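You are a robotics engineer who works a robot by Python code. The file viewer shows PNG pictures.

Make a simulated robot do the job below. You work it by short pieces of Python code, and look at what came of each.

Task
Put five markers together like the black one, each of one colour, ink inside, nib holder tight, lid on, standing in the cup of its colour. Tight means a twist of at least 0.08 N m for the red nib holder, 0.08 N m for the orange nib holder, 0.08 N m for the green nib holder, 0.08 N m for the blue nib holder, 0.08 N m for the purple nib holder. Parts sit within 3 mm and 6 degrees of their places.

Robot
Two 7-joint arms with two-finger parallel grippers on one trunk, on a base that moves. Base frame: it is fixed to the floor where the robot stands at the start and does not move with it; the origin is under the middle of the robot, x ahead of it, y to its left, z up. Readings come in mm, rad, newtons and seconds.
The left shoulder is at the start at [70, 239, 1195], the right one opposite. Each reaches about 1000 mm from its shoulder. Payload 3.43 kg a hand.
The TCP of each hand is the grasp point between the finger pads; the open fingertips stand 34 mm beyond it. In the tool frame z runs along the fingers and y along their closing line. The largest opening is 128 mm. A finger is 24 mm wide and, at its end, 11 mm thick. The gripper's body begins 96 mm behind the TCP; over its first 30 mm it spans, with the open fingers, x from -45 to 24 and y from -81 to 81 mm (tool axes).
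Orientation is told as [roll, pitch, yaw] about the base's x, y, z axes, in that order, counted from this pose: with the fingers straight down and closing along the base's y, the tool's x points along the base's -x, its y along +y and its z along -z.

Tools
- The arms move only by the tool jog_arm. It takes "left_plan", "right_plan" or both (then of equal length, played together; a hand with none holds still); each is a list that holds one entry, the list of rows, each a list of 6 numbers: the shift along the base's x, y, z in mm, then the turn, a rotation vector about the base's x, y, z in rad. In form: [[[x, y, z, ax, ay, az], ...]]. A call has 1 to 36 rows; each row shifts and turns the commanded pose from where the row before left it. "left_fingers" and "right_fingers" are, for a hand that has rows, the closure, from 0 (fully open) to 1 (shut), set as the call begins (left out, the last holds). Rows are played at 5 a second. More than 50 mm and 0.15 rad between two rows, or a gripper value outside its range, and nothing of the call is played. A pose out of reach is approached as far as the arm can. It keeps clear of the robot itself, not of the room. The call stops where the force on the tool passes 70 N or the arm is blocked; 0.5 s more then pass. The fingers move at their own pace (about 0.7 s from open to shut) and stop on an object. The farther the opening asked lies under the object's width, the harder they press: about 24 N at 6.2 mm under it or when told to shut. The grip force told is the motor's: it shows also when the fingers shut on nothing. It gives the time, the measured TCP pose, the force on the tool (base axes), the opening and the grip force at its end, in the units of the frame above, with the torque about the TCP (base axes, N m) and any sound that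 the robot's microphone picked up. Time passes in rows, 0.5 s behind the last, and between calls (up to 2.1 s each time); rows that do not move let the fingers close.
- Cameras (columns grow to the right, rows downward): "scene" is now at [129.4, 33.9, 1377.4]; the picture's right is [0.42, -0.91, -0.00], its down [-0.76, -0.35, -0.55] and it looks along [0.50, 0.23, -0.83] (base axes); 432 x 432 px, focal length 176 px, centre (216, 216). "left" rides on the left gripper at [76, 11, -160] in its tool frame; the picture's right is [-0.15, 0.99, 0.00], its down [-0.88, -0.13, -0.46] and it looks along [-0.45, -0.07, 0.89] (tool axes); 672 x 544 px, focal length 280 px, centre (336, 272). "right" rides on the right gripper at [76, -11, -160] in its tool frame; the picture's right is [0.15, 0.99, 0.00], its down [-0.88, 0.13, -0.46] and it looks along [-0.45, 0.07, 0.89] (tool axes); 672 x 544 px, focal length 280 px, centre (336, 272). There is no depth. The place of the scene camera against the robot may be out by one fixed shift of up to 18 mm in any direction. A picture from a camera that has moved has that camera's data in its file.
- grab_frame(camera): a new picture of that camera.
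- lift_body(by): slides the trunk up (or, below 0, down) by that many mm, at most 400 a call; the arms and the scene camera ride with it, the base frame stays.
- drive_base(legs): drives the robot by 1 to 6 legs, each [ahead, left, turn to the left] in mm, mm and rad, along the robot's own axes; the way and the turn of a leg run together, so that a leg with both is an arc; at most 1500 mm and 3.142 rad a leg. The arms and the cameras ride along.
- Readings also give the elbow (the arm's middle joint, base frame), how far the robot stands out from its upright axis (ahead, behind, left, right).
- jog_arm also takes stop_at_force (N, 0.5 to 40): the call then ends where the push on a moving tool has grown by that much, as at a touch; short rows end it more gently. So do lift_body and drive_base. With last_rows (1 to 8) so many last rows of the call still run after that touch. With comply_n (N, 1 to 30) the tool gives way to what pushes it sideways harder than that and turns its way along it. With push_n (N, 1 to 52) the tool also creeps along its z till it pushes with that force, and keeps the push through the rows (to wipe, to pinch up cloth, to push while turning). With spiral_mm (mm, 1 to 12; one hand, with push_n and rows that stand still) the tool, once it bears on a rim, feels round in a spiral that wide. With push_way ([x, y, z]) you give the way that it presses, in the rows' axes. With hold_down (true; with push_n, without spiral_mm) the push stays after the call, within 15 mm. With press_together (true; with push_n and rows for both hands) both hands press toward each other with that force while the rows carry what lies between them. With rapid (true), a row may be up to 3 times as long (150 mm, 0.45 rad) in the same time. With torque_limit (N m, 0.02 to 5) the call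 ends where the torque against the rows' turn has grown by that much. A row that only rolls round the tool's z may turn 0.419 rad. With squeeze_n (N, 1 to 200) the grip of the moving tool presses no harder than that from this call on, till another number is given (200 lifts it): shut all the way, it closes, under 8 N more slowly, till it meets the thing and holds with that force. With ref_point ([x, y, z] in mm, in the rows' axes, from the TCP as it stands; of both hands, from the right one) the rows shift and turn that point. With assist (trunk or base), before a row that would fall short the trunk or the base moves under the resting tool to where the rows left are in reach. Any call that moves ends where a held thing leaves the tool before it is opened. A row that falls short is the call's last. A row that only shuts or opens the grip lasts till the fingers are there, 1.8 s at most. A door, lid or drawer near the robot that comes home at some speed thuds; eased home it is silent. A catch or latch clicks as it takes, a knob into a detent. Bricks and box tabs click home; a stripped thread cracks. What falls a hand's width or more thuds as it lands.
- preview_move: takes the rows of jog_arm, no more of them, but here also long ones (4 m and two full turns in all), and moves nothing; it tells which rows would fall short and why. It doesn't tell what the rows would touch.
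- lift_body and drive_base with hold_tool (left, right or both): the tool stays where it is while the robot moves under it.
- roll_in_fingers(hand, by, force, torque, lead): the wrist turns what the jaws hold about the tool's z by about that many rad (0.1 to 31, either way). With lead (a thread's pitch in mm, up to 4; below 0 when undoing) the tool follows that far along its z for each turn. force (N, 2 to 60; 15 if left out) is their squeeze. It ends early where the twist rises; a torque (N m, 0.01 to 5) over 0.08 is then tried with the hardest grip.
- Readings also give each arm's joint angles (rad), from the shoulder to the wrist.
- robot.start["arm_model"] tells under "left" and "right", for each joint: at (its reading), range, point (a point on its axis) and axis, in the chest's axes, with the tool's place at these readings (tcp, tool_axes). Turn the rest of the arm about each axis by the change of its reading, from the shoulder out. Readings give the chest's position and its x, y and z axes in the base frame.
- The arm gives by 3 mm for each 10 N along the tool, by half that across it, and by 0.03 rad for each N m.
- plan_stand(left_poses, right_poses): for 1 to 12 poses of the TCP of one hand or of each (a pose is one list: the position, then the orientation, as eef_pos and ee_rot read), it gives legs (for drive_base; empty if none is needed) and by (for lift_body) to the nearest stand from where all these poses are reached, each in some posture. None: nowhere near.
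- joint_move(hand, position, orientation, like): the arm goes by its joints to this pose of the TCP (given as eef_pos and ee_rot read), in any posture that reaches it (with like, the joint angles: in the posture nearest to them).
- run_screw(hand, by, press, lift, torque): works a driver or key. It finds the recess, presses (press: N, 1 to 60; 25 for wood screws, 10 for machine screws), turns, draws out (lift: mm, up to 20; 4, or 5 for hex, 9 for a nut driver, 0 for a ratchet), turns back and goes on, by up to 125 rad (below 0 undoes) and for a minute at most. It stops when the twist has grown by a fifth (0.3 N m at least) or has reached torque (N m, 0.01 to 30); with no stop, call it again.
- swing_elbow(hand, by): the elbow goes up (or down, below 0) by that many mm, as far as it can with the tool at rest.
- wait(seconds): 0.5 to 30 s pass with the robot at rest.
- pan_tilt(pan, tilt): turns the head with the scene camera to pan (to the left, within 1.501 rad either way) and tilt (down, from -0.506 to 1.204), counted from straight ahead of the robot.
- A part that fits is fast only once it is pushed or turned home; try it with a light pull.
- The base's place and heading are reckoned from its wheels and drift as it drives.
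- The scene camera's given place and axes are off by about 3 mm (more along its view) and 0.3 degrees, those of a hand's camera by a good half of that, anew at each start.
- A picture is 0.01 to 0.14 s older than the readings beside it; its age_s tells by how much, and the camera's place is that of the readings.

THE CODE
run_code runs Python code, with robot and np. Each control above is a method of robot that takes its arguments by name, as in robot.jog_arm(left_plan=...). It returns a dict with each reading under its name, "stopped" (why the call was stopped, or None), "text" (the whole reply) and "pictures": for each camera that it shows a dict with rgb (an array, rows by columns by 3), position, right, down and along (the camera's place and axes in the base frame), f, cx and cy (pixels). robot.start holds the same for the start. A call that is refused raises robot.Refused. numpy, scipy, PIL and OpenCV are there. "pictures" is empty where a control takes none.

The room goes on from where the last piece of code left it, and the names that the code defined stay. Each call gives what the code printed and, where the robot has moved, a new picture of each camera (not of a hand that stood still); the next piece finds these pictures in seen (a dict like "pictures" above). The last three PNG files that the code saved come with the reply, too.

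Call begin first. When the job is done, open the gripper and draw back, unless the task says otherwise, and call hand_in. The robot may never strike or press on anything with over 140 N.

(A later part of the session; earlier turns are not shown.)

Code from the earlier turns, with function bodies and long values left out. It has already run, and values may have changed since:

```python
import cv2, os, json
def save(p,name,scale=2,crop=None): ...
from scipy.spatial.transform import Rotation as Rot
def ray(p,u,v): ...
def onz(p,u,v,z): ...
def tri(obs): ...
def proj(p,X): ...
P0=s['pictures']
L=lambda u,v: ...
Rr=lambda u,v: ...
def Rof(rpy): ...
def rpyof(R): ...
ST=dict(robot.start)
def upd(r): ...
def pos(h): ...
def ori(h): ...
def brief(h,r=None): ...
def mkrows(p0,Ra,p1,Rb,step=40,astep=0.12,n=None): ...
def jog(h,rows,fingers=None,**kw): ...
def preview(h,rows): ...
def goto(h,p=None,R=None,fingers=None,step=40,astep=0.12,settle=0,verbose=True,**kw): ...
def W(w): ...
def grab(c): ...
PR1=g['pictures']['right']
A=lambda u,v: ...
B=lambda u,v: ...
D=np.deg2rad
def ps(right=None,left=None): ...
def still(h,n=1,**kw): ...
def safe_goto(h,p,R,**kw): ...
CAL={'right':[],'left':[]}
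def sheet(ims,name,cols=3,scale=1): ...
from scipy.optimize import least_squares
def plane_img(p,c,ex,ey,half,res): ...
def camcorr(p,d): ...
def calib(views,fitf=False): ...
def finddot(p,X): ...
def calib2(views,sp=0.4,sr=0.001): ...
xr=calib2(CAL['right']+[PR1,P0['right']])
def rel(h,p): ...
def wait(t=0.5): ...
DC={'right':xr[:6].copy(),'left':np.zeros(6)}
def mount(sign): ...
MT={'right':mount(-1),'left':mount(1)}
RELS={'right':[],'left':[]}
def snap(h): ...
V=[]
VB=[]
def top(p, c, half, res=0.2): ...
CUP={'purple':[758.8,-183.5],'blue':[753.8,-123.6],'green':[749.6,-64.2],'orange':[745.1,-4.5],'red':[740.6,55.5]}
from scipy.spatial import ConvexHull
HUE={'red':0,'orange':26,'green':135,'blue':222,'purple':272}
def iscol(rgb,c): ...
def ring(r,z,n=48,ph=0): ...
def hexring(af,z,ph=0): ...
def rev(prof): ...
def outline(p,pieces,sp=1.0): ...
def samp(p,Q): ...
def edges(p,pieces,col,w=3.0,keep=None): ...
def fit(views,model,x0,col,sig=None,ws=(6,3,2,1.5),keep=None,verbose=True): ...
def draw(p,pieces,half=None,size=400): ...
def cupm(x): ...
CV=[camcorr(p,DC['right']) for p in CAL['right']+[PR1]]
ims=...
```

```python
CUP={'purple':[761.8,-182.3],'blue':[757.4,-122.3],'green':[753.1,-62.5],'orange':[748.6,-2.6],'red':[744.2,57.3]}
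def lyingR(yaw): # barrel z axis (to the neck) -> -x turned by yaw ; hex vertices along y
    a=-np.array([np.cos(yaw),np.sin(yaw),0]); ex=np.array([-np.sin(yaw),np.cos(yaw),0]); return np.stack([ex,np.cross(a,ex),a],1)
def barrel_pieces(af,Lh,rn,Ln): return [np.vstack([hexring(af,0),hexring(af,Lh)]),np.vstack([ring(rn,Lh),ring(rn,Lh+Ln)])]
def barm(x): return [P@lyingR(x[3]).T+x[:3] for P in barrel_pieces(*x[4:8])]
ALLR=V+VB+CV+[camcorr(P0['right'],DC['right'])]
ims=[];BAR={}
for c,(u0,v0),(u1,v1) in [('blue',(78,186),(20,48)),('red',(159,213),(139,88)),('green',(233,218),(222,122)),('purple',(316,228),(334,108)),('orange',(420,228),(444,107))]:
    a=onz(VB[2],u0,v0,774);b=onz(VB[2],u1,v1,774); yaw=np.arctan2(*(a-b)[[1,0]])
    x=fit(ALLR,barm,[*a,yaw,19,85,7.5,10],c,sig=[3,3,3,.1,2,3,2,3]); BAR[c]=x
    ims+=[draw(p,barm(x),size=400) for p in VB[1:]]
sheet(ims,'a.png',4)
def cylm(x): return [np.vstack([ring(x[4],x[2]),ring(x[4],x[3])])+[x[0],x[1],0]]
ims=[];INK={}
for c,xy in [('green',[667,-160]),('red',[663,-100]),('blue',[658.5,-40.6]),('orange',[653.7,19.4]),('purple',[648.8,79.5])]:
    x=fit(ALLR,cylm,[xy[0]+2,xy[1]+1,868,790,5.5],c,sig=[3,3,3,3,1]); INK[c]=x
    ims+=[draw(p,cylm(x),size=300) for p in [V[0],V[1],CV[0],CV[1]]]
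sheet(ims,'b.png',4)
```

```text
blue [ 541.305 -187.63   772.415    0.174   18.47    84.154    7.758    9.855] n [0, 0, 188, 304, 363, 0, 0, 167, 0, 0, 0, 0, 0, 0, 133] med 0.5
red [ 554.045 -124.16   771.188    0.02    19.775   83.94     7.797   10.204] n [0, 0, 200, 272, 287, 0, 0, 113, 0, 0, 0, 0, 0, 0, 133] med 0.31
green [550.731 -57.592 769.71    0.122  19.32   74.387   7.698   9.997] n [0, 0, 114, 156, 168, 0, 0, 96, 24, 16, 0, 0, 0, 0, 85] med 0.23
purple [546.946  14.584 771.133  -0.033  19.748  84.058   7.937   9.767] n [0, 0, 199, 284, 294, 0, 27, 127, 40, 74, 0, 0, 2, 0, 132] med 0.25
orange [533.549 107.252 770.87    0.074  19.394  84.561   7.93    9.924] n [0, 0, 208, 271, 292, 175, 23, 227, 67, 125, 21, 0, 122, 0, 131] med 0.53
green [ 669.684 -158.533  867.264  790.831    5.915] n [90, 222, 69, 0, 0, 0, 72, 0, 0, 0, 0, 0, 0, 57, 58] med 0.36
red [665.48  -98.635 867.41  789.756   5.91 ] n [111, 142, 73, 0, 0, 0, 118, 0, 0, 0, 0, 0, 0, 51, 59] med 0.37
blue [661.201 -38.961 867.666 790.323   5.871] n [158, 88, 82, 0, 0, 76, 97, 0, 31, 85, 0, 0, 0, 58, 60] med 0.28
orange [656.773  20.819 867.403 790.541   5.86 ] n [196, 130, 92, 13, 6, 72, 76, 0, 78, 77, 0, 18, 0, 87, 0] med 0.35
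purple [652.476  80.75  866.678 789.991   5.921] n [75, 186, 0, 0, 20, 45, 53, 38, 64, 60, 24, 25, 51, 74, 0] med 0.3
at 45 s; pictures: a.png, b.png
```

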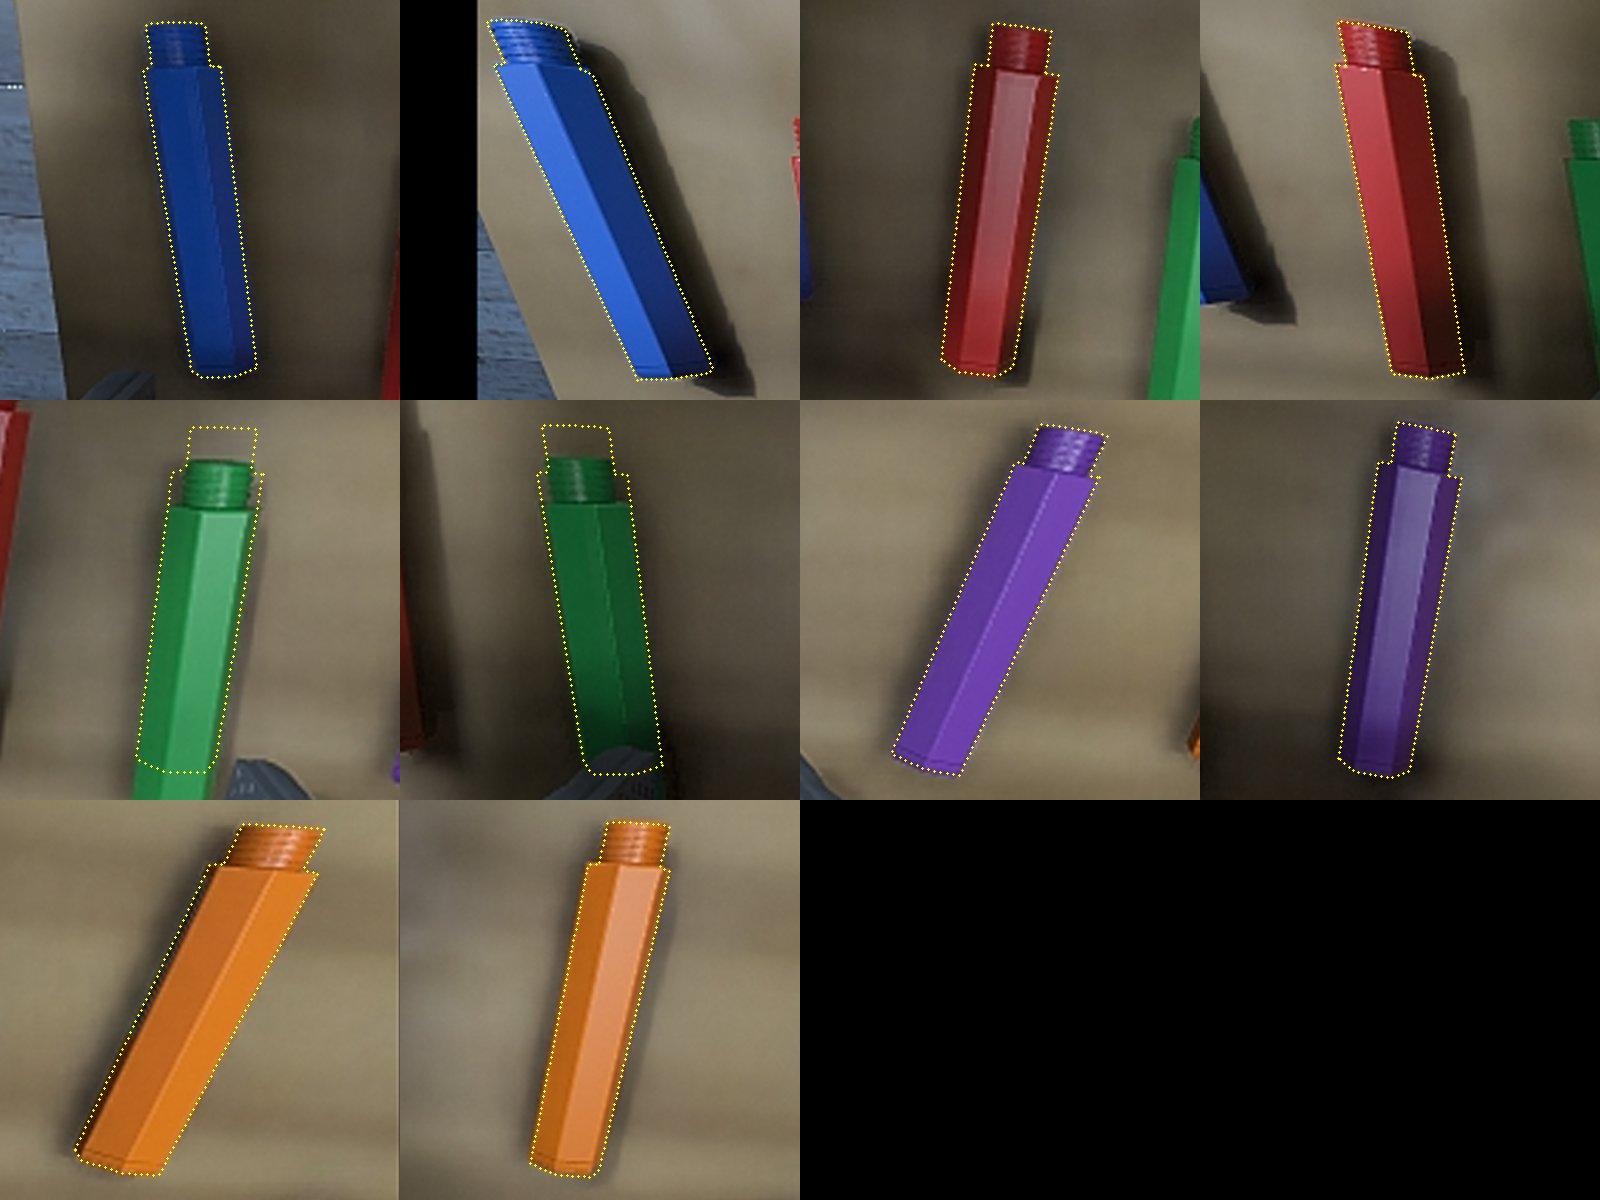

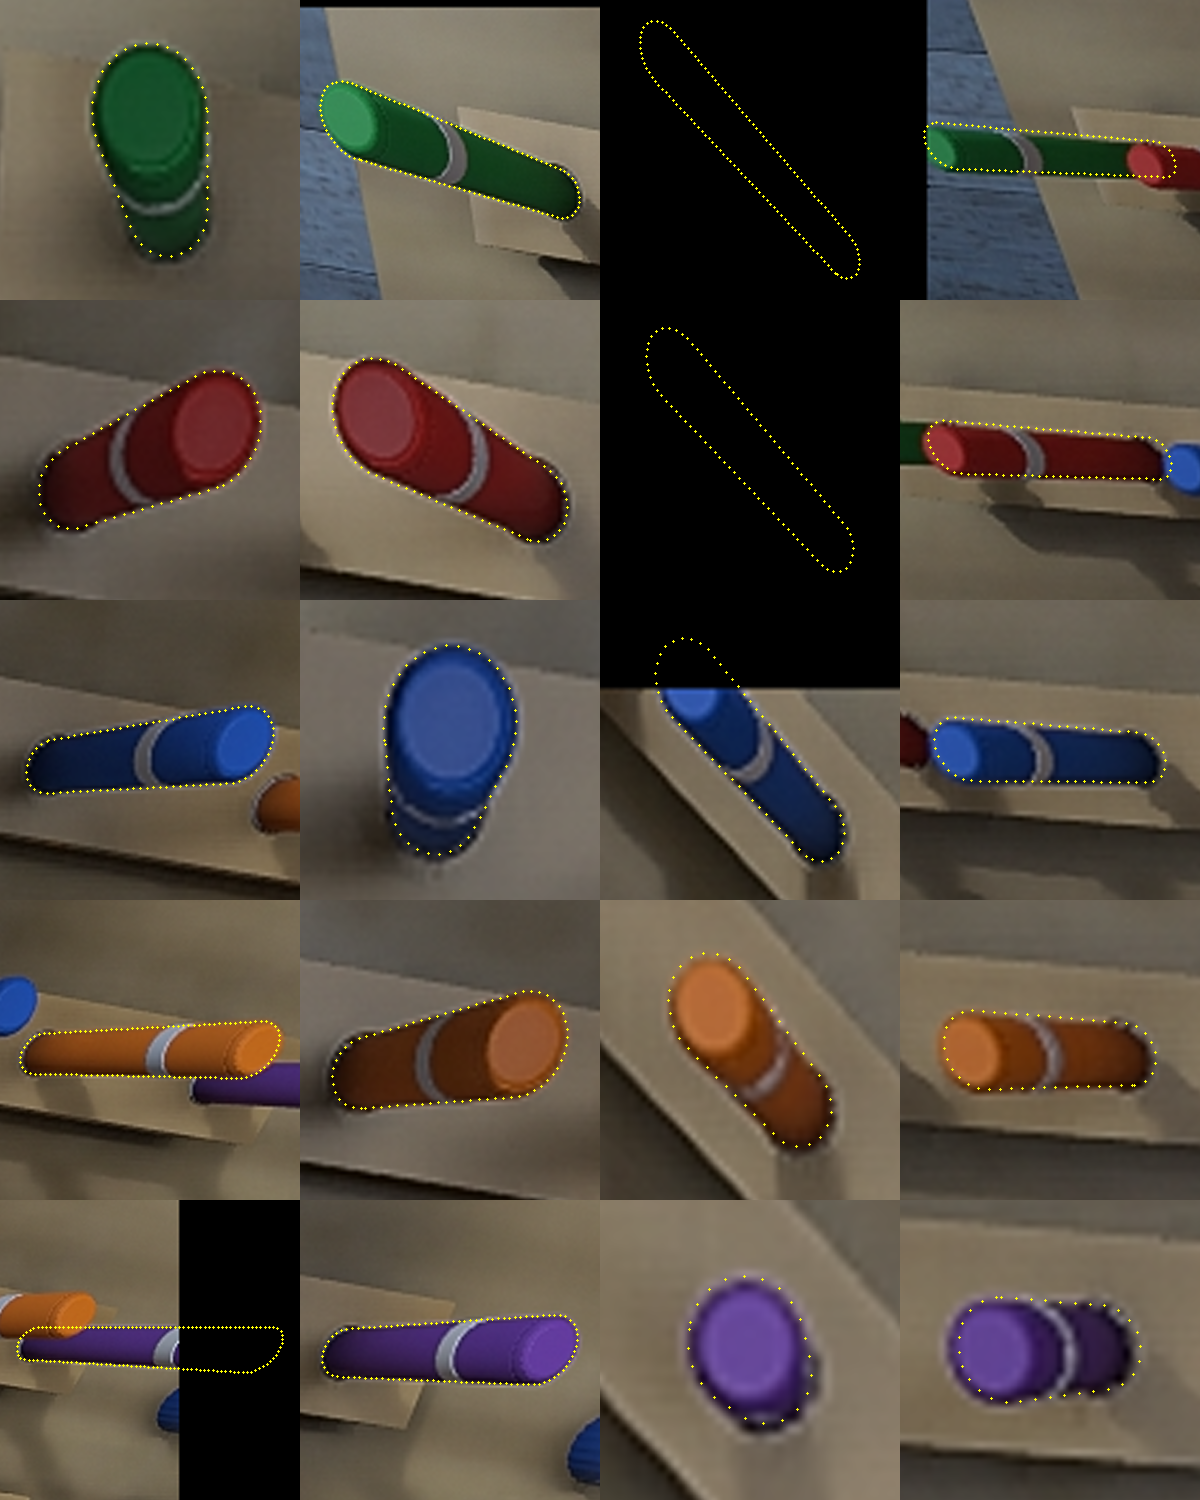

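```python
x=BAR['green'].copy(); x[0]+=18; x[1]+=2; x[2]=771; x[4:]=[19.7,84,7.9,10]
BAR['green']=fit(ALLR,barm,x,'green',sig=[3,3,1,.1,.5,.5,.5,.5])
x=BAR['blue'].copy(); x[2]=771; x[4:]=[19.7,84,7.9,10]
BAR['blue']=fit(VB[:2],barm,x,'blue',sig=[3,3,.2,.1,.2,.2,.2,.2])
ZT=762.0
def bar_pick_pose(c,th=50,s=55,up=0):
    x=BAR[c]; R=Rof([0,D(-th),x[3]])
    F=np.array([x[0]-s*np.cos(x[3]),x[1]-s*np.sin(x[3]),ZT+12*np.sin(D(th))+1.5+up])
    return F-34*R[:,2],R
goto('right',[540,-60,930],Rof([0,0,0]),verbose=False)
for c in BAR:
    p,R=bar_pick_pose(c,up=70); p2,_=bar_pick_pose(c)
    print(c,p2,preview('right',mkrows(pos('right'),ori('right'),p,R,45,0.14)+mkrows(p,R,p2,R)))
```

```text
green [567.998 -55.598 769.972   0.12   19.308  84.503   8.01   10.247] n [0, 0, 177, 260, 216, 0, 32, 135, 34, 33, 0, 0, 0, 1, 129] med 0.32
blue [ 541.72  -187.342  772.014    0.177   19.309   84.059    7.83     9.971] n [215, 302] med 0.18
blue [ 461.944 -201.632  794.547] right hand would fall short: row 5, 6, 7 (row 5: joint 4 at its end (1 is at the shoulder); short by 6.0 mm and 0.017 rad; another posture of the arm reaches the last pose; with assist the robot looks for a place from which the rows are in reach)
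red [ 473.016 -125.761  794.547] right hand would fall short: row 7 (row 7: joint 4 at its end (1 is at the shoulder); short by 15.0 mm and 0.105 rad; another posture of the arm reaches the last pose; with assist the robot looks for a place from which the rows are in reach)
green [487.536 -65.3   794.547] every row is in reach
purple [465.945  17.275 794.547] every row is in reach
orange [452.728 101.23  794.547] every row is in reach
at 47 s; pictures: scene, right
```

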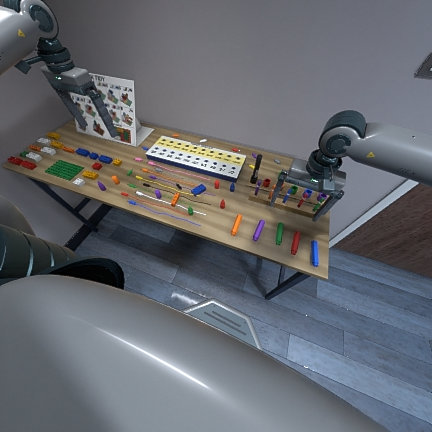

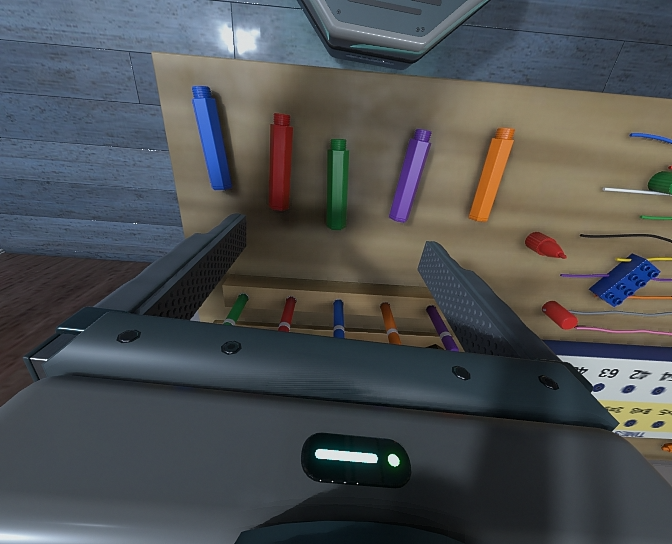

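```python
upd(robot.lift_body(by=90)); brief('right'); print(ST['chest position'])
for c in ['blue','red']:
    p,R=bar_pick_pose(c,up=70); p2,_=bar_pick_pose(c)
    print(c,p2,preview('right',mkrows(pos('right'),ori('right'),p,R,45,0.14)+mkrows(p,R,p2,R)))
def gox(h,p,R=None,fingers=None,tol=0.7,atol=0.006,tries=3,**kw):
    "go, then trim by the camera-derived pose"
    R=ori(h) if R is None else R
    r=goto(h,p,R,fingers,settle=1,verbose=False,**kw)
    for i in range(tries+1):
        v=snap(h); e=np.asarray(p)-v['tcp']; a=Rot.from_matrix(R@v['R'].T).as_rotvec()
        if r['stopped'] or i==tries or np.linalg.norm(e)>15 or (np.linalg.norm(e)<tol and np.linalg.norm(a)<atol): break
        r=jog(h,[np.r_[e,a],[0]*6])
    print('  at',v['tcp'],'err',e,'aerr',a*1000,'w',ST[h+'_grip_width'],'F',ST[h+'_wrist_force'],'stop',r['stopped'])
    return v
p,R=bar_pick_pose('red',up=70)
v=gox('right',p,R,W(42)); print(ST['right_joint angles'],ST['right_elbow'])
sheet([draw(v,barm(BAR['red']),size=600)],'a.png',1)
```

```text
right t 49.0 p [ 539.9  -61.4 1021.7] rpy [-0.001  0.     0.   ] F [-1.2, 0.4, -0.3] T [-0.03, 0.02, 0.01] w 128.1 gf 0.0 stop None
[4.2, 1.9, 1284.6]
blue [ 461.944 -201.632  794.547] right hand would fall short: row 6, 7, 8, 9 (row 6: joint 5 at its end (1 is at the shoulder); short by 22.0 mm and 0.087 rad; another posture of the arm reaches the last pose; with assist the robot looks for a place from which the rows are in reach)
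red [ 473.016 -125.761  794.547] right hand would fall short: row 7, 8, 9 (row 7: joint 3, 5 at its end (1 is at the shoulder); short by 18.0 mm and 0.087 rad; another posture of the arm reaches the last pose; with assist the robot looks for a place from which the rows are in reach)
  at [ 477.781 -117.613  880.418] err [ -4.765  -8.148 -15.871] aerr [  6.45  -75.953   2.3  ] w 41.4 F [0.2, -0.3, 0.2] stop None
[1.581, 0.183, -2.56, 2.375, -2.868, 1.609, -0.545] [497.4, -299.2, 1261.1]
at 52 s; pictures: scene, right, left, a.png
```

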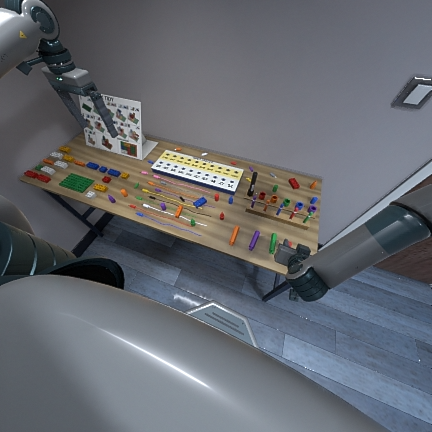

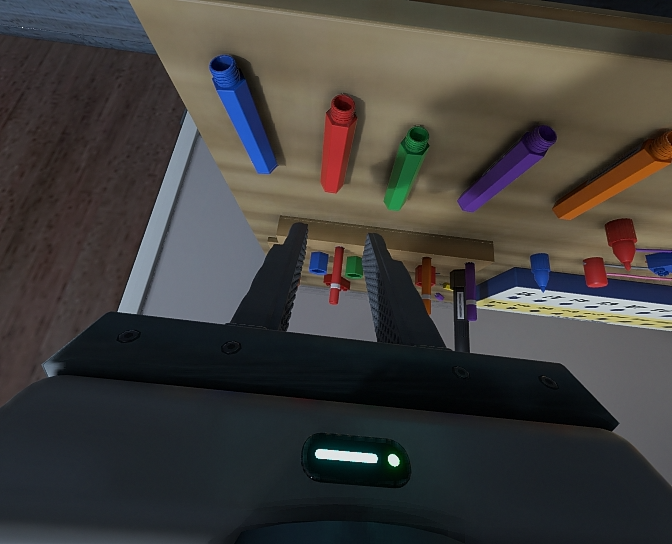

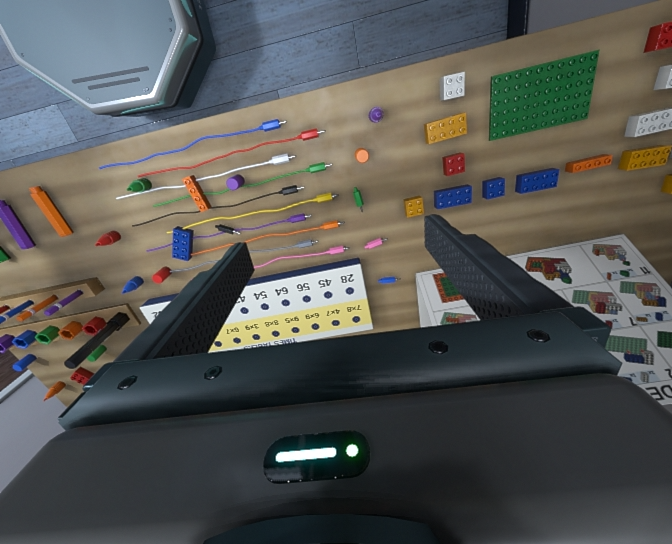

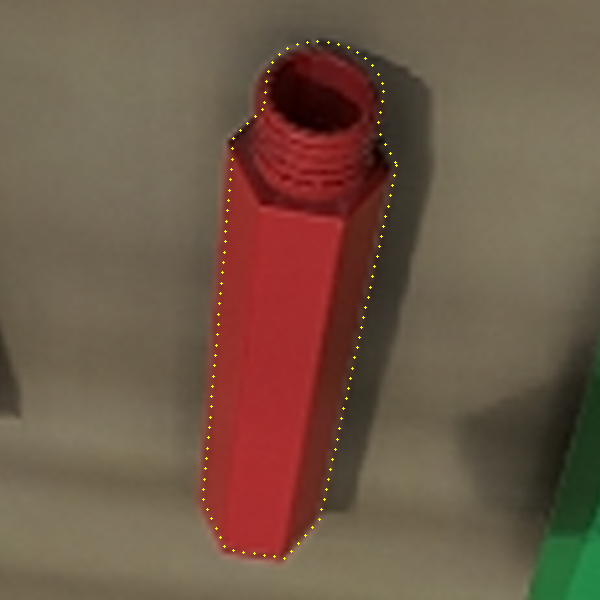

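```python
AM=robot.start['arm_model']
def fk(h,q,chest=None):
    m=AM[h]; R=np.eye(3); t=np.zeros(3); pts=[]
    for i in range(7):
        a=np.array(m['axis'][i]);a=a/np.linalg.norm(a); P=np.array(m['point'][i]); pts.append(R@P+t)
        Ri=Rot.from_rotvec(a*(q[i]-m['at'][i])).as_matrix()
        t=t+R@(P-Ri@P); R=R@Ri
    c=np.array(ST['chest position'] if chest is None else chest); C=np.array(ST['chest axes']).T
    return c+C@(R@np.array(m['tcp'])+t), C@R@np.array(m['tool_axes']).T, np.array([c+C@p for p in pts])
print(fk('right',ST['right_joint angles'])[0],pos('right'),fk('left',ST['left_joint angles'])[0],pos('left'))
def ik(h,p,R,q0,chest=None,wc=0.0):
    rg=np.array(AM[h]['range']); q0=np.clip(q0,rg[:,0]+1e-3,rg[:,1]-1e-3); mid=rg.mean(1); hw=(rg[:,1]-rg[:,0])/2
    def res(q):
        a,B,_=fk(h,q,chest); return np.r_[a-p,300*Rot.from_matrix(B@R.T).as_rotvec(),0.3*(q-q0),wc*((q-mid)/hw)**5]
    s=least_squares(res,q0,bounds=(rg[:,0],rg[:,1]))
    return s.x,np.linalg.norm(s.fun[:6]),np.minimum(s.x-rg[:,0],rg[:,1]-s.x).min()
def allik(h,p,R,chest=None,n=25):
    rg=np.array(AM[h]['range']); rs=np.random.RandomState(0); out=[]
    for i in range(n):
        q,e,m=ik(h,np.array(p,float),R,rs.uniform(rg[:,0],rg[:,1]),chest,wc=3)
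        if e<1 and not any(np.abs(q-o[0]).max()<0.6 for o in out): out.append((q,m,fk(h,q,chest)[2][3]))
    return sorted(out,key=lambda o:-o[1])
for c in ['red','blue','orange']:
    p,R=bar_pick_pose(c)
    for o in allik('right',p,R): print(c,o[0],round(o[1],2),o[2].round())
```

```text
[ 475.722 -116.601  881.986] [ 477.4 -117.5  879.7] [ 492.656  651.051 1145.786] [ 494.7  650.  1143.4]
red [-0.164  0.248 -0.577  2.178 -0.388 -1.186  0.649] 0.34 [  29. -326.  868.]
red [ 0.034  0.459 -0.873  2.178  2.75   1.318 -2.156] 0.11 [ 104. -405.  892.]
blue [-0.28   0.386 -0.336  2.236 -0.039 -1.     0.386] 0.28 [ -11. -389.  893.]
blue [ 0.128  0.817 -1.01   2.236 -0.259 -1.106  1.154] 0.28 [ 127. -531.  978.]
blue [ 0.681  0.895 -1.723  2.236  2.812  1.239 -1.517] 0.05 [ 251. -552. 1056.]
orange [ 0.144  0.014 -1.141  1.87  -0.615 -1.466  1.014] 0.42 [ 145. -214.  864.]
orange [ 0.035 -0.044 -1.02   1.87   2.462  1.374 -2.25 ] 0.36 [ 102. -191.  860.]
orange [ 1.235 -0.195 -2.342  1.871 -2.791  1.692 -0.725] 0.07 [ 455. -132. 1128.]
at 52 s; pictures: none, as the robot has not moved
```

```python
goto('right',[560,-200,1060],Rof([0,D(-40),0]))
pt=np.array([560,-200,1040.]);Rt=Rof([0,D(-50),0])
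q,e,m=ik('right',pt,Rt,np.array([-0.164,0.35,-0.577,2.178,-0.388,-1.186,0.649]),wc=3); print(q,e,m,fk('right',q)[2][3])
def jmove(h,p,R,like=None):
    kw={} if like is None else {'like':[float(x) for x in like]}
    r=upd(robot.joint_move(hand=h,position=[float(x) for x in p],orientation=[float(x) for x in rpyof(R)],**kw)); brief(h); print(ST[h+'_joint angles'],ST[h+'_elbow']); return r
r=jmove('right',pt,Rt,q)
for c in ['blue','red']:
    p,R=bar_pick_pose(c,up=70); p2,_=bar_pick_pose(c)
    print(c,p2,preview('right',mkrows(pos('right'),ori('right'),p,R,45,0.14)+mkrows(p,R,p2,R)))
```

```text
right t 53.5 p [ 560.9 -198.6 1060.1] rpy [ 0.007 -0.696 -0.004] F [-0.4, 0.7, 0.5] T [0.01, 0.02, 0.0] w 41.4 gf 0.1 stop None
[ 1.402  0.844 -1.698  2.471  0.433 -1.582  1.67 ] 0.09145891219042022 0.04186946425432447 [ 372.289 -536.547 1223.497]
right t 58.6 p [ 559.5 -201.2 1039.3] rpy [-0.007 -0.872  0.009] F [-0.2, 0.4, -0.5] T [-0.01, 0.0, -0.02] w 41.4 gf 0.0 stop None
[1.321, 0.85, -1.614, 2.485, 0.414, -1.616, 1.618] [368.1, -539.5, 1206.7]
blue [ 461.944 -201.632  794.547] every row is in reach
red [ 473.016 -125.761  794.547] every row is in reach
at 59 s; pictures: scene, right
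```

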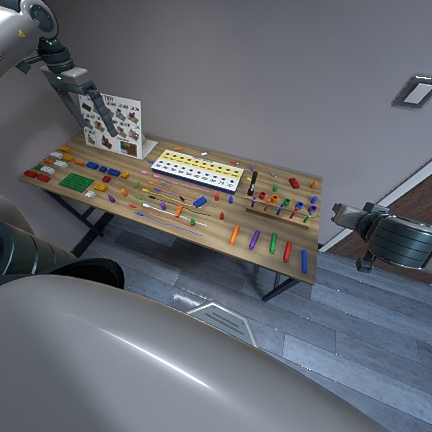

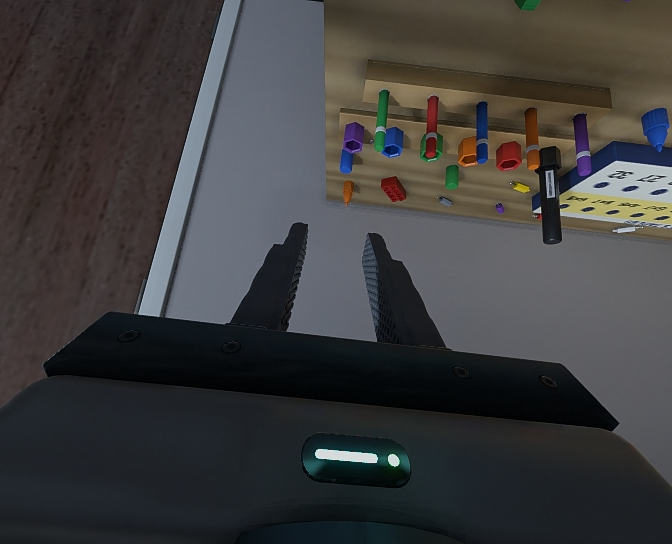

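```python
def check(h,p,R):
    t=preview(h,mkrows(pos(h),ori(h),p,R,45,0.14)[:36])
    if 'every row' not in t: raise RuntimeError(t)
def go(h,p,R=None,fingers=None,**kw):
    R=ori(h) if R is None else R
    check(h,p,R); return gox(h,p,R,fingers,**kw)
def mv(h,p,R=None,fingers=None,**kw):
    R=ori(h) if R is None else R
    check(h,p,R); return goto(h,p,R,fingers,**kw)
p,R=bar_pick_pose('red',up=90); mv('right',p,R,W(42))
p,R=bar_pick_pose('red',up=35); v=go('right',p,R); print(ST['right_joint angles'],ST['right_elbow'])
x=fit([v],barm,[*BAR['red'][:4],19.7,84,7.9,10],'red',sig=[.5,3,1,.05,.2,.2,.2,.2])
sheet([draw(v,barm(BAR['red']),size=500),draw(v,barm(x),size=500)],'a.png',2)
```

```text
right t 60.2 p [ 470.9 -123.4  884.4] rpy [ 0.004 -0.869  0.011] F [-0.1, -0.8, 0.0] T [-0.02, -0.03, 0.02] w 41.4 gf 0.0 stop None
  at [ 473.214 -126.225  829.592] err [-0.198  0.464 -0.044] aerr [ 0.447 -0.732 -2.205] w 41.4 F [-0.2, 0.0, 0.0] stop None
[0.929, 0.6, -1.922, 2.29, -0.15, -1.684, 1.829] [361.7, -456.4, 1047.5]
red [ 554.15  -125.158  771.311    0.018   19.265   83.986    7.939    9.498] n [161] med 0.22
at 62 s; pictures: scene, right, a.png
```

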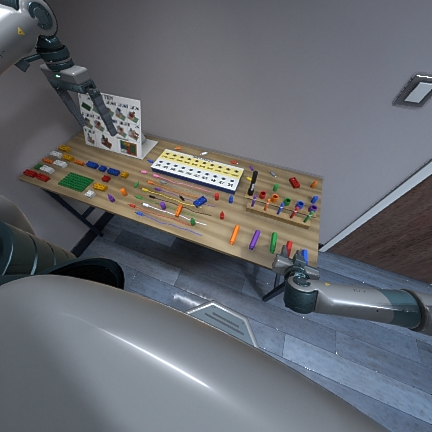

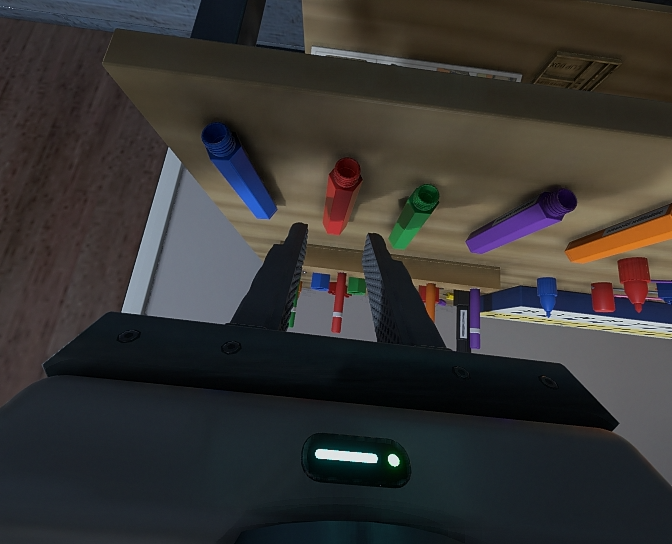

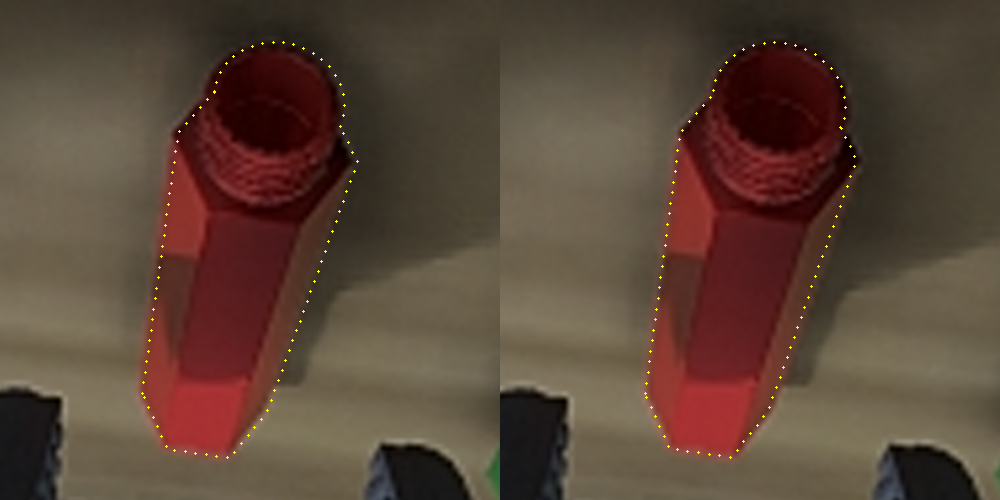

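```python
BAR['red'][:4]=x[:4]
p,R=bar_pick_pose('red',up=8); v=go('right',p,R)
r=jog('right',[[0,0,-1,0,0,0]]*16,stop_at_force=2.5); print(r['text'])
v=snap('right'); print(v['tcp_cam'],v['tcp_read'], 'corner',v['tcp']+v['R']@[12,0,34])
```

```text
at [ 473.002 -127.051  803.464] err [ 0.116  0.412 -0.917] aerr [0.235 0.091 5.998] w 41.4 F [0.5, -0.5, 0.1] stop None
t: 68.1
left_eef_pos: [494.6, 650.2, 1143.3]
left_ee_rot: [0.002, -0.007, 0.01]
left_wrist_force: [-0.5, 0.1, 0.3]
left_wrist_torque: [-0.02, -0.01, -0.03]
left_grip_width: 128.1
left_gripper_force: 0.1
left_joint angles: [1.625, 1.421, -1.353, 1.55, -1.573, 1.834, -3.004]
left_elbow: [164.0, 660.5, 1290.7]
right_eef_pos: [473.2, -127.1, 790.7]
right_ee_rot: [-0.003, -0.873, 0.013]
right_wrist_force: [0.3, 0.7, 0.0]
right_wrist_torque: [0.0, -0.02, 0.01]
right_grip_width: 41.4
right_gripper_force: 0.0
right_joint angles: [0.874, 0.59, -1.937, 2.196, -0.202, -1.625, 1.859]
right_elbow: [351.7, -449.7, 1032.5]
right joints allow a turn about the tool's z of: [2.793, -5.411]
trunk travel left (down, up): [-759.0, 181.0]
robot x, y, heading: [0.2, -2.0, -0.002]
stands out: [541.0, 299.0, 732.0, 529.0]
chest position: [3.9, 2.2, 1278.4]
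chest axes: [[1.0, 0.0, -0.003], [0.0, 1.0, -0.0015], [0.003, 0.0015, 1.0]]
head pan, tilt: [0.436, 0.983]
stopped in row 15 (right hand): the force on the tool changed by as much as was asked; the commanded pose now lies on the row's line, as far along as the tool got
[ 472.612 -127.19   790.839] [ 473.2 -127.1  790.7] corner [ 491.189 -126.923  759.694]
at 68 s; pictures: scene, right
```

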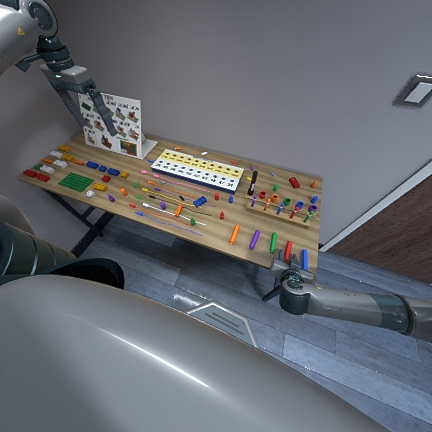

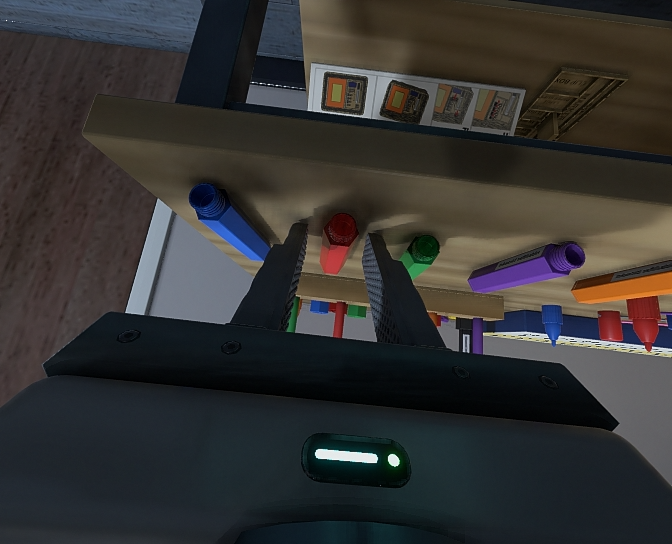

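```python
ZT=759.7
jog('right',[[0,0.4,1.2,0,0,0],[0]*6]); brief('right')
still('right',2,fingers=W(28)); still('right',5,fingers=1.0,squeeze_n=24); brief('right')
v1=snap('right')
jog('right',[[0,0,5,0,0,0],[0,0,10,0,0,0],[0,0,25,0,0,0],[0,0,30,0,0,0],[0]*6]); brief('right')
v2=snap('right')
sheet([v1['rgb'][150:330,250:430],v2['rgb'][150:330,250:430]],'a.png',2,4)
```

```text
right t 68.6 p [ 473.3 -127.   790.9] rpy [-0.003 -0.873  0.013] F [0.4, -0.2, 0.0] T [0.0, 0.01, 0.03] w 41.4 gf 0.0 stop None
right t 70.8 p [ 472.6 -127.4  792.4] rpy [-0.005 -0.87   0.026] F [0.8, -0.1, 0.2] T [0.03, 0.04, 0.0] w 22.0 gf 23.3 stop None
right t 72.3 p [ 473.4 -127.2  863.5] rpy [-0.005 -0.87   0.026] F [0.4, 0.4, -0.9] T [0.0, 0.0, 0.02] w 22.0 gf 23.9 stop None
at 72 s; pictures: scene, right, a.png
```

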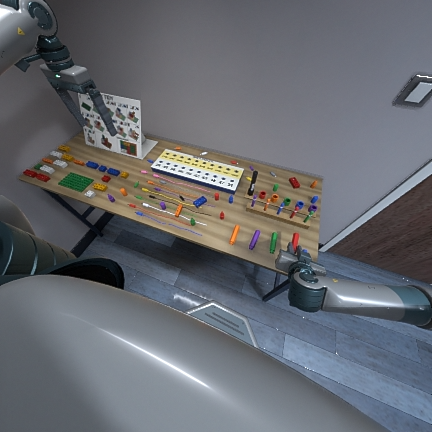

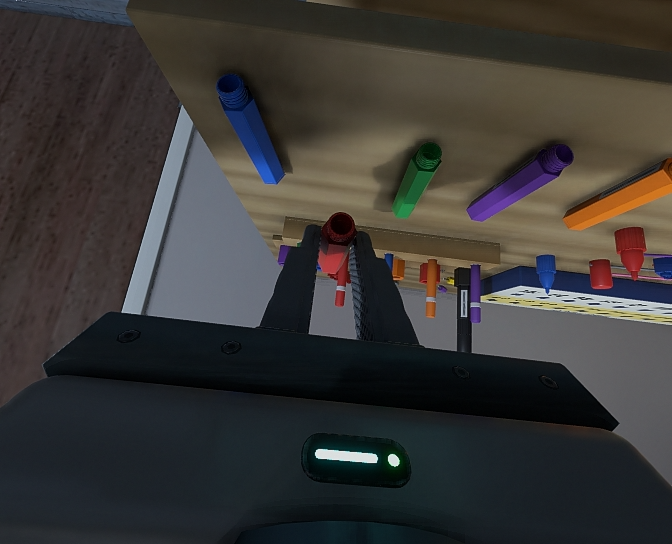

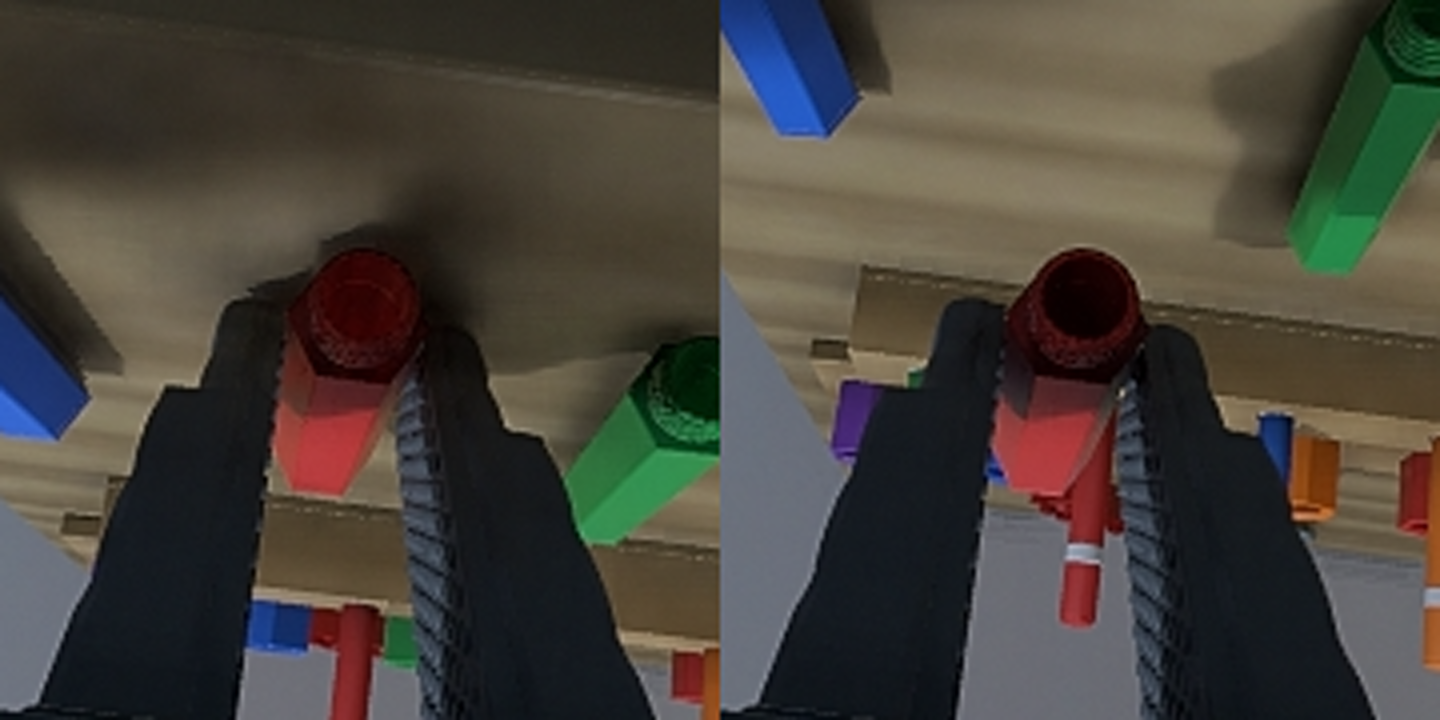

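```python
def inhand_barrel(c,v):
    x=BAR[c]; b=v['R'].T@(np.array([x[0],x[1],771.2])-v['tcp']); a=v['R'].T@lyingR(x[3])[:,2]
    return np.array([b[0],0,b[2],np.arctan2(a[0],-a[2]),0.])
def heldR(x):  # barrel axes in the tool frame
    a=np.array([np.sin(x[3]),0,-np.cos(x[3])]); ex=np.array([0,1.,0]); return np.stack([ex,np.cross(a,ex),a],1)@Rot.from_rotvec([0,0,x[4]]).as_matrix()
def heldm(v): return lambda x:[(P@heldR(x).T+x[:3])@v['R'].T+v['tcp_cam'] for P in barrel_pieces(19.6,84,7.9,10)]
HB=inhand_barrel('red',v1); print(HB,np.rad2deg(HB[3]))
x=fit([v2],heldm(v2),HB,'red',sig=[1,1,1,.02,.1])
def roll(h,ang,to=None,astep=0.14):
    n=int(np.ceil(abs(ang)/astep)); z=ori(h)[:,2]; dp=np.zeros(3) if to is None else np.asarray(to)-pos(h)
    rows=[np.r_[dp/n,z*ang/n]]*n; t=preview(h,rows)
    if 'every row' not in t: raise RuntimeError(t)
    return jog(h,rows)
def bar_place_pose(c,HB,zb,psi=-145.8):
    R=Rof([0,HB[3],D(psi)]); return np.array([*CUP[c],zb])-R@HB[:3],R
mv('right',[560,-125,960])
roll('right',-np.pi,[600,-80,980]); brief('right'); print(ST['right_joint angles'])
p,R=bar_place_pose('red',HB,900); print(p,R@heldR(HB)); mv('right',p,R); print(ST['right_joint angles'])
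v=snap('right')
sheet([draw(v2,heldm(v2)(HB),size=500),draw(v,heldm(v)(HB),size=500)],'a.png',2)
```

```text
[-36.208   0.     76.177   0.702   0.   ] 40.241535585808414
red [-35.82   -0.057  75.987   0.694   0.033] n [99] med 0.21
right t 73.6 p [ 561.1 -125.5  960.4] rpy [-0.005 -0.868  0.026] F [0.7, 0.2, 0.1] T [0.02, -0.01, 0.01] w 22.0 gf 24.4 stop None
right t 78.7 p [598.9 -78.9 979.1] rpy [-0.007  0.866 -3.13 ] F [0.3, 0.3, -0.7] T [0.03, 0.0, 0.01] w 22.0 gf 23.8 stop None
[1.726, 0.344, -2.227, 2.229, 0.475, -1.431, -0.937]
[726.358  45.174 981.539] [[ 0.562  0.827 -0.   ]
 [-0.827  0.562  0.   ]
 [ 0.     0.     1.   ]]
right t 80.4 p [726.7  45.3 983.5] rpy [ 0.     0.702 -2.543] F [-0.6, -0.2, 0.6] T [-0.02, -0.01, -0.01] w 22.0 gf 24.0 stop None
[1.759, 0.22, -2.199, 1.637, 0.885, -0.586, -1.796]
at 80 s; pictures: scene, right, a.png
```

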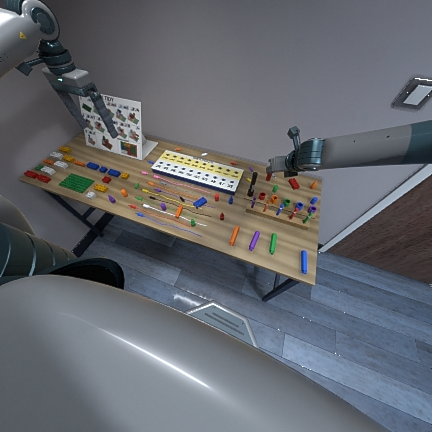

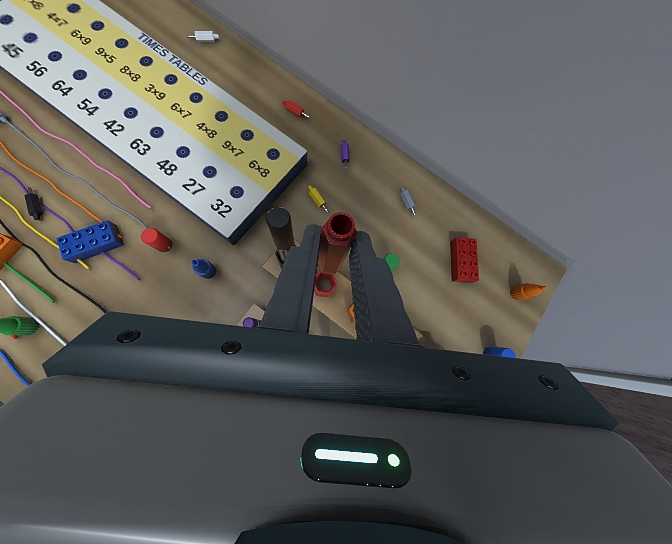

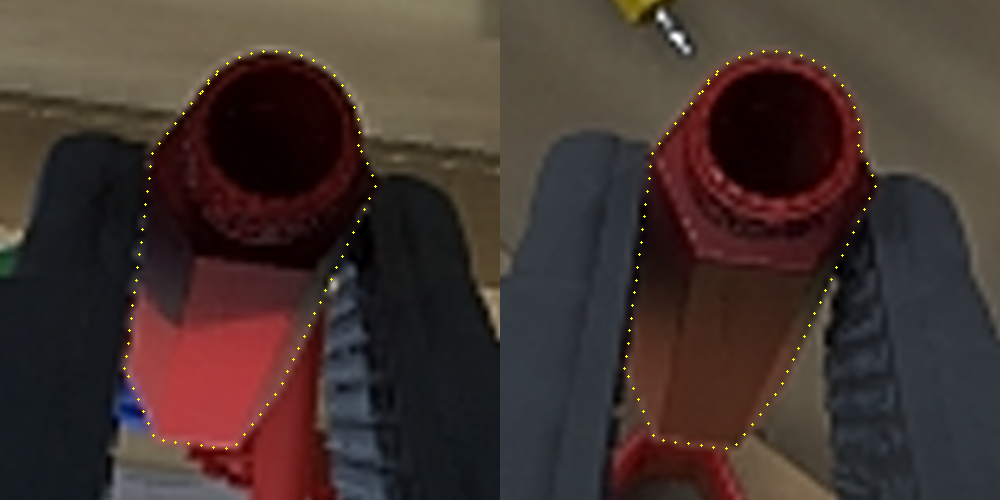

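```python
def cupfit(v,c):
    return fit([v],lambda x:cupm([x[0],x[1],801.5,770.5,28.2,0.073]),CUP[c],c,sig=[3,3],ws=(3,2,1.5))
p,R=bar_place_pose('red',HB,845); v3=go('right',p,R)
for c in CUP:
    try: print(cupfit(v3,c)-CUP[c])
    except Exception as e: print(c,e)
p,R=bar_place_pose('red',HB,808); v4=go('right',p,R)
xc=cupfit(v4,'red'); print(xc-CUP['red'], 'barrel bottom',v4['tcp']+v4['R']@HB[:3])
cm=lambda c:cupm([*CUP[c],801.5,770.5,28.2,0.073])
sheet([draw(v3,cm('red'),half=45,size=600),draw(v4,cm('red'),half=45,size=600)],'a.png',2)
```

```text
at [726.281  45.381 926.163] err [ 0.076 -0.206  0.375] aerr [ 4.359 -3.256  0.37 ] w 22.0 F [-0.3, 0.0, -0.4] stop None
purple [ 761.8 -182.3] n [0] med None
[0. 0.]
blue [ 757.4 -122.3] n [0] med None
[0. 0.]
green [752.73  -62.895] n [37] med 0.15
[-0.37  -0.395]
orange [748.6  -2.6] n [0] med None
[0. 0.]
red [748.017  57.168] n [44] med 0.3
[ 3.817 -0.132]
  at [726.076  43.882 890.024] err [ 0.281  1.292 -0.485] aerr [ 5.917 -4.539  1.058] w 22.0 F [0.5, 0.4, -0.8] stop None
red [748.862  56.805] n [41] med 0.67
[ 4.662 -0.495] barrel bottom [743.561  55.506 808.335]
at 84 s; pictures: scene, right, a.png
```

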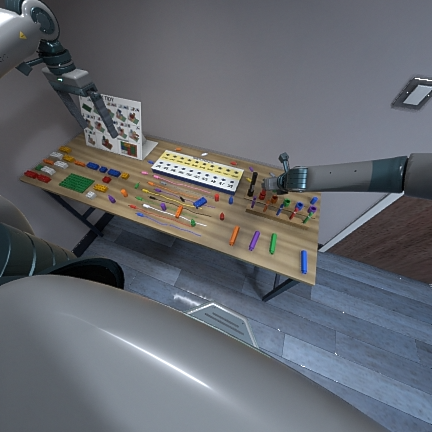

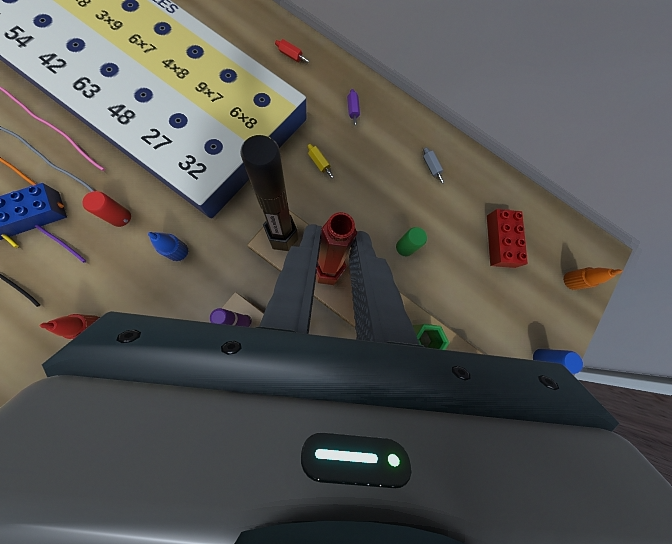

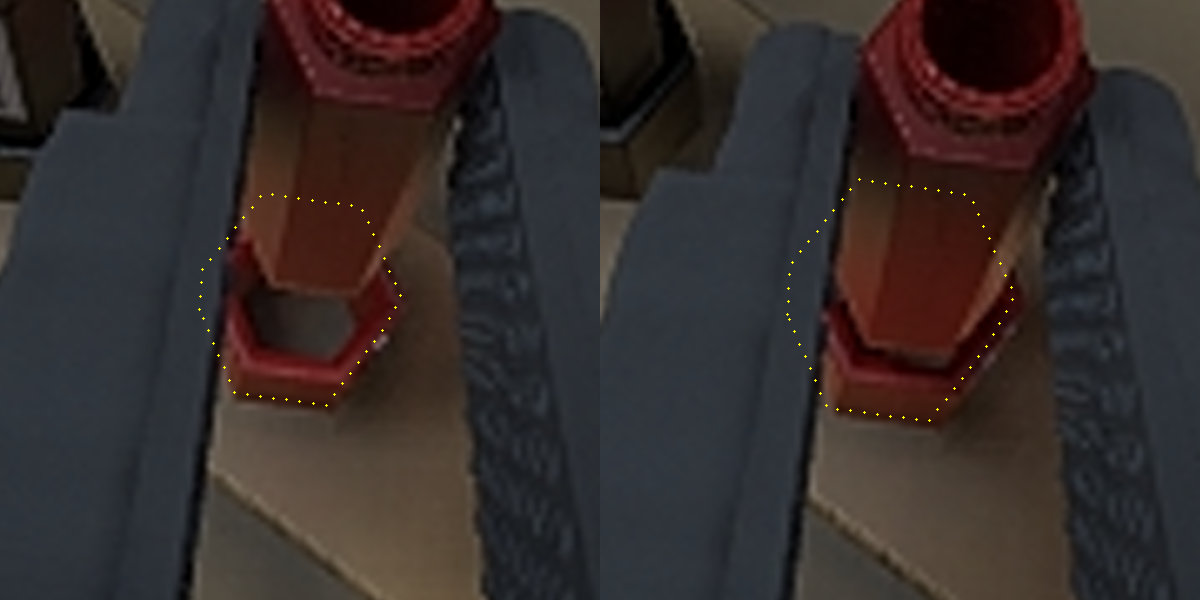

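```python
r=jog('right',[[0.6,1.5,-2,0,0,0],[0,0,-2,0,0,0]]); v=snap('right'); print(v['tcp']+v['R']@HB[:3])
r=jog('right',[[0,0,-2,0,0,0]]*20,stop_at_force=5); brief('right')
v=snap('right'); print(v['tcp']+v['R']@HB[:3])
sheet([draw(v,cm('red'),half=45,size=600)],'a.png',1)
```

```text
[744.241  58.715 805.137]
right t 89.3 p [727.9  45.4 852.8] rpy [ 0.007  0.694 -2.541] F [-0.6, -1.4, 1.3] T [-0.09, 0.0, -0.06] w 22.0 gf 24.3 stop stopped in row 19 (right hand): the force on the tool changed by as much as was asked; the commanded pose now lies on the row's line, as far along as the tool got
[745.125  57.065 771.06 ]
at 89 s; pictures: scene, right, a.png
```

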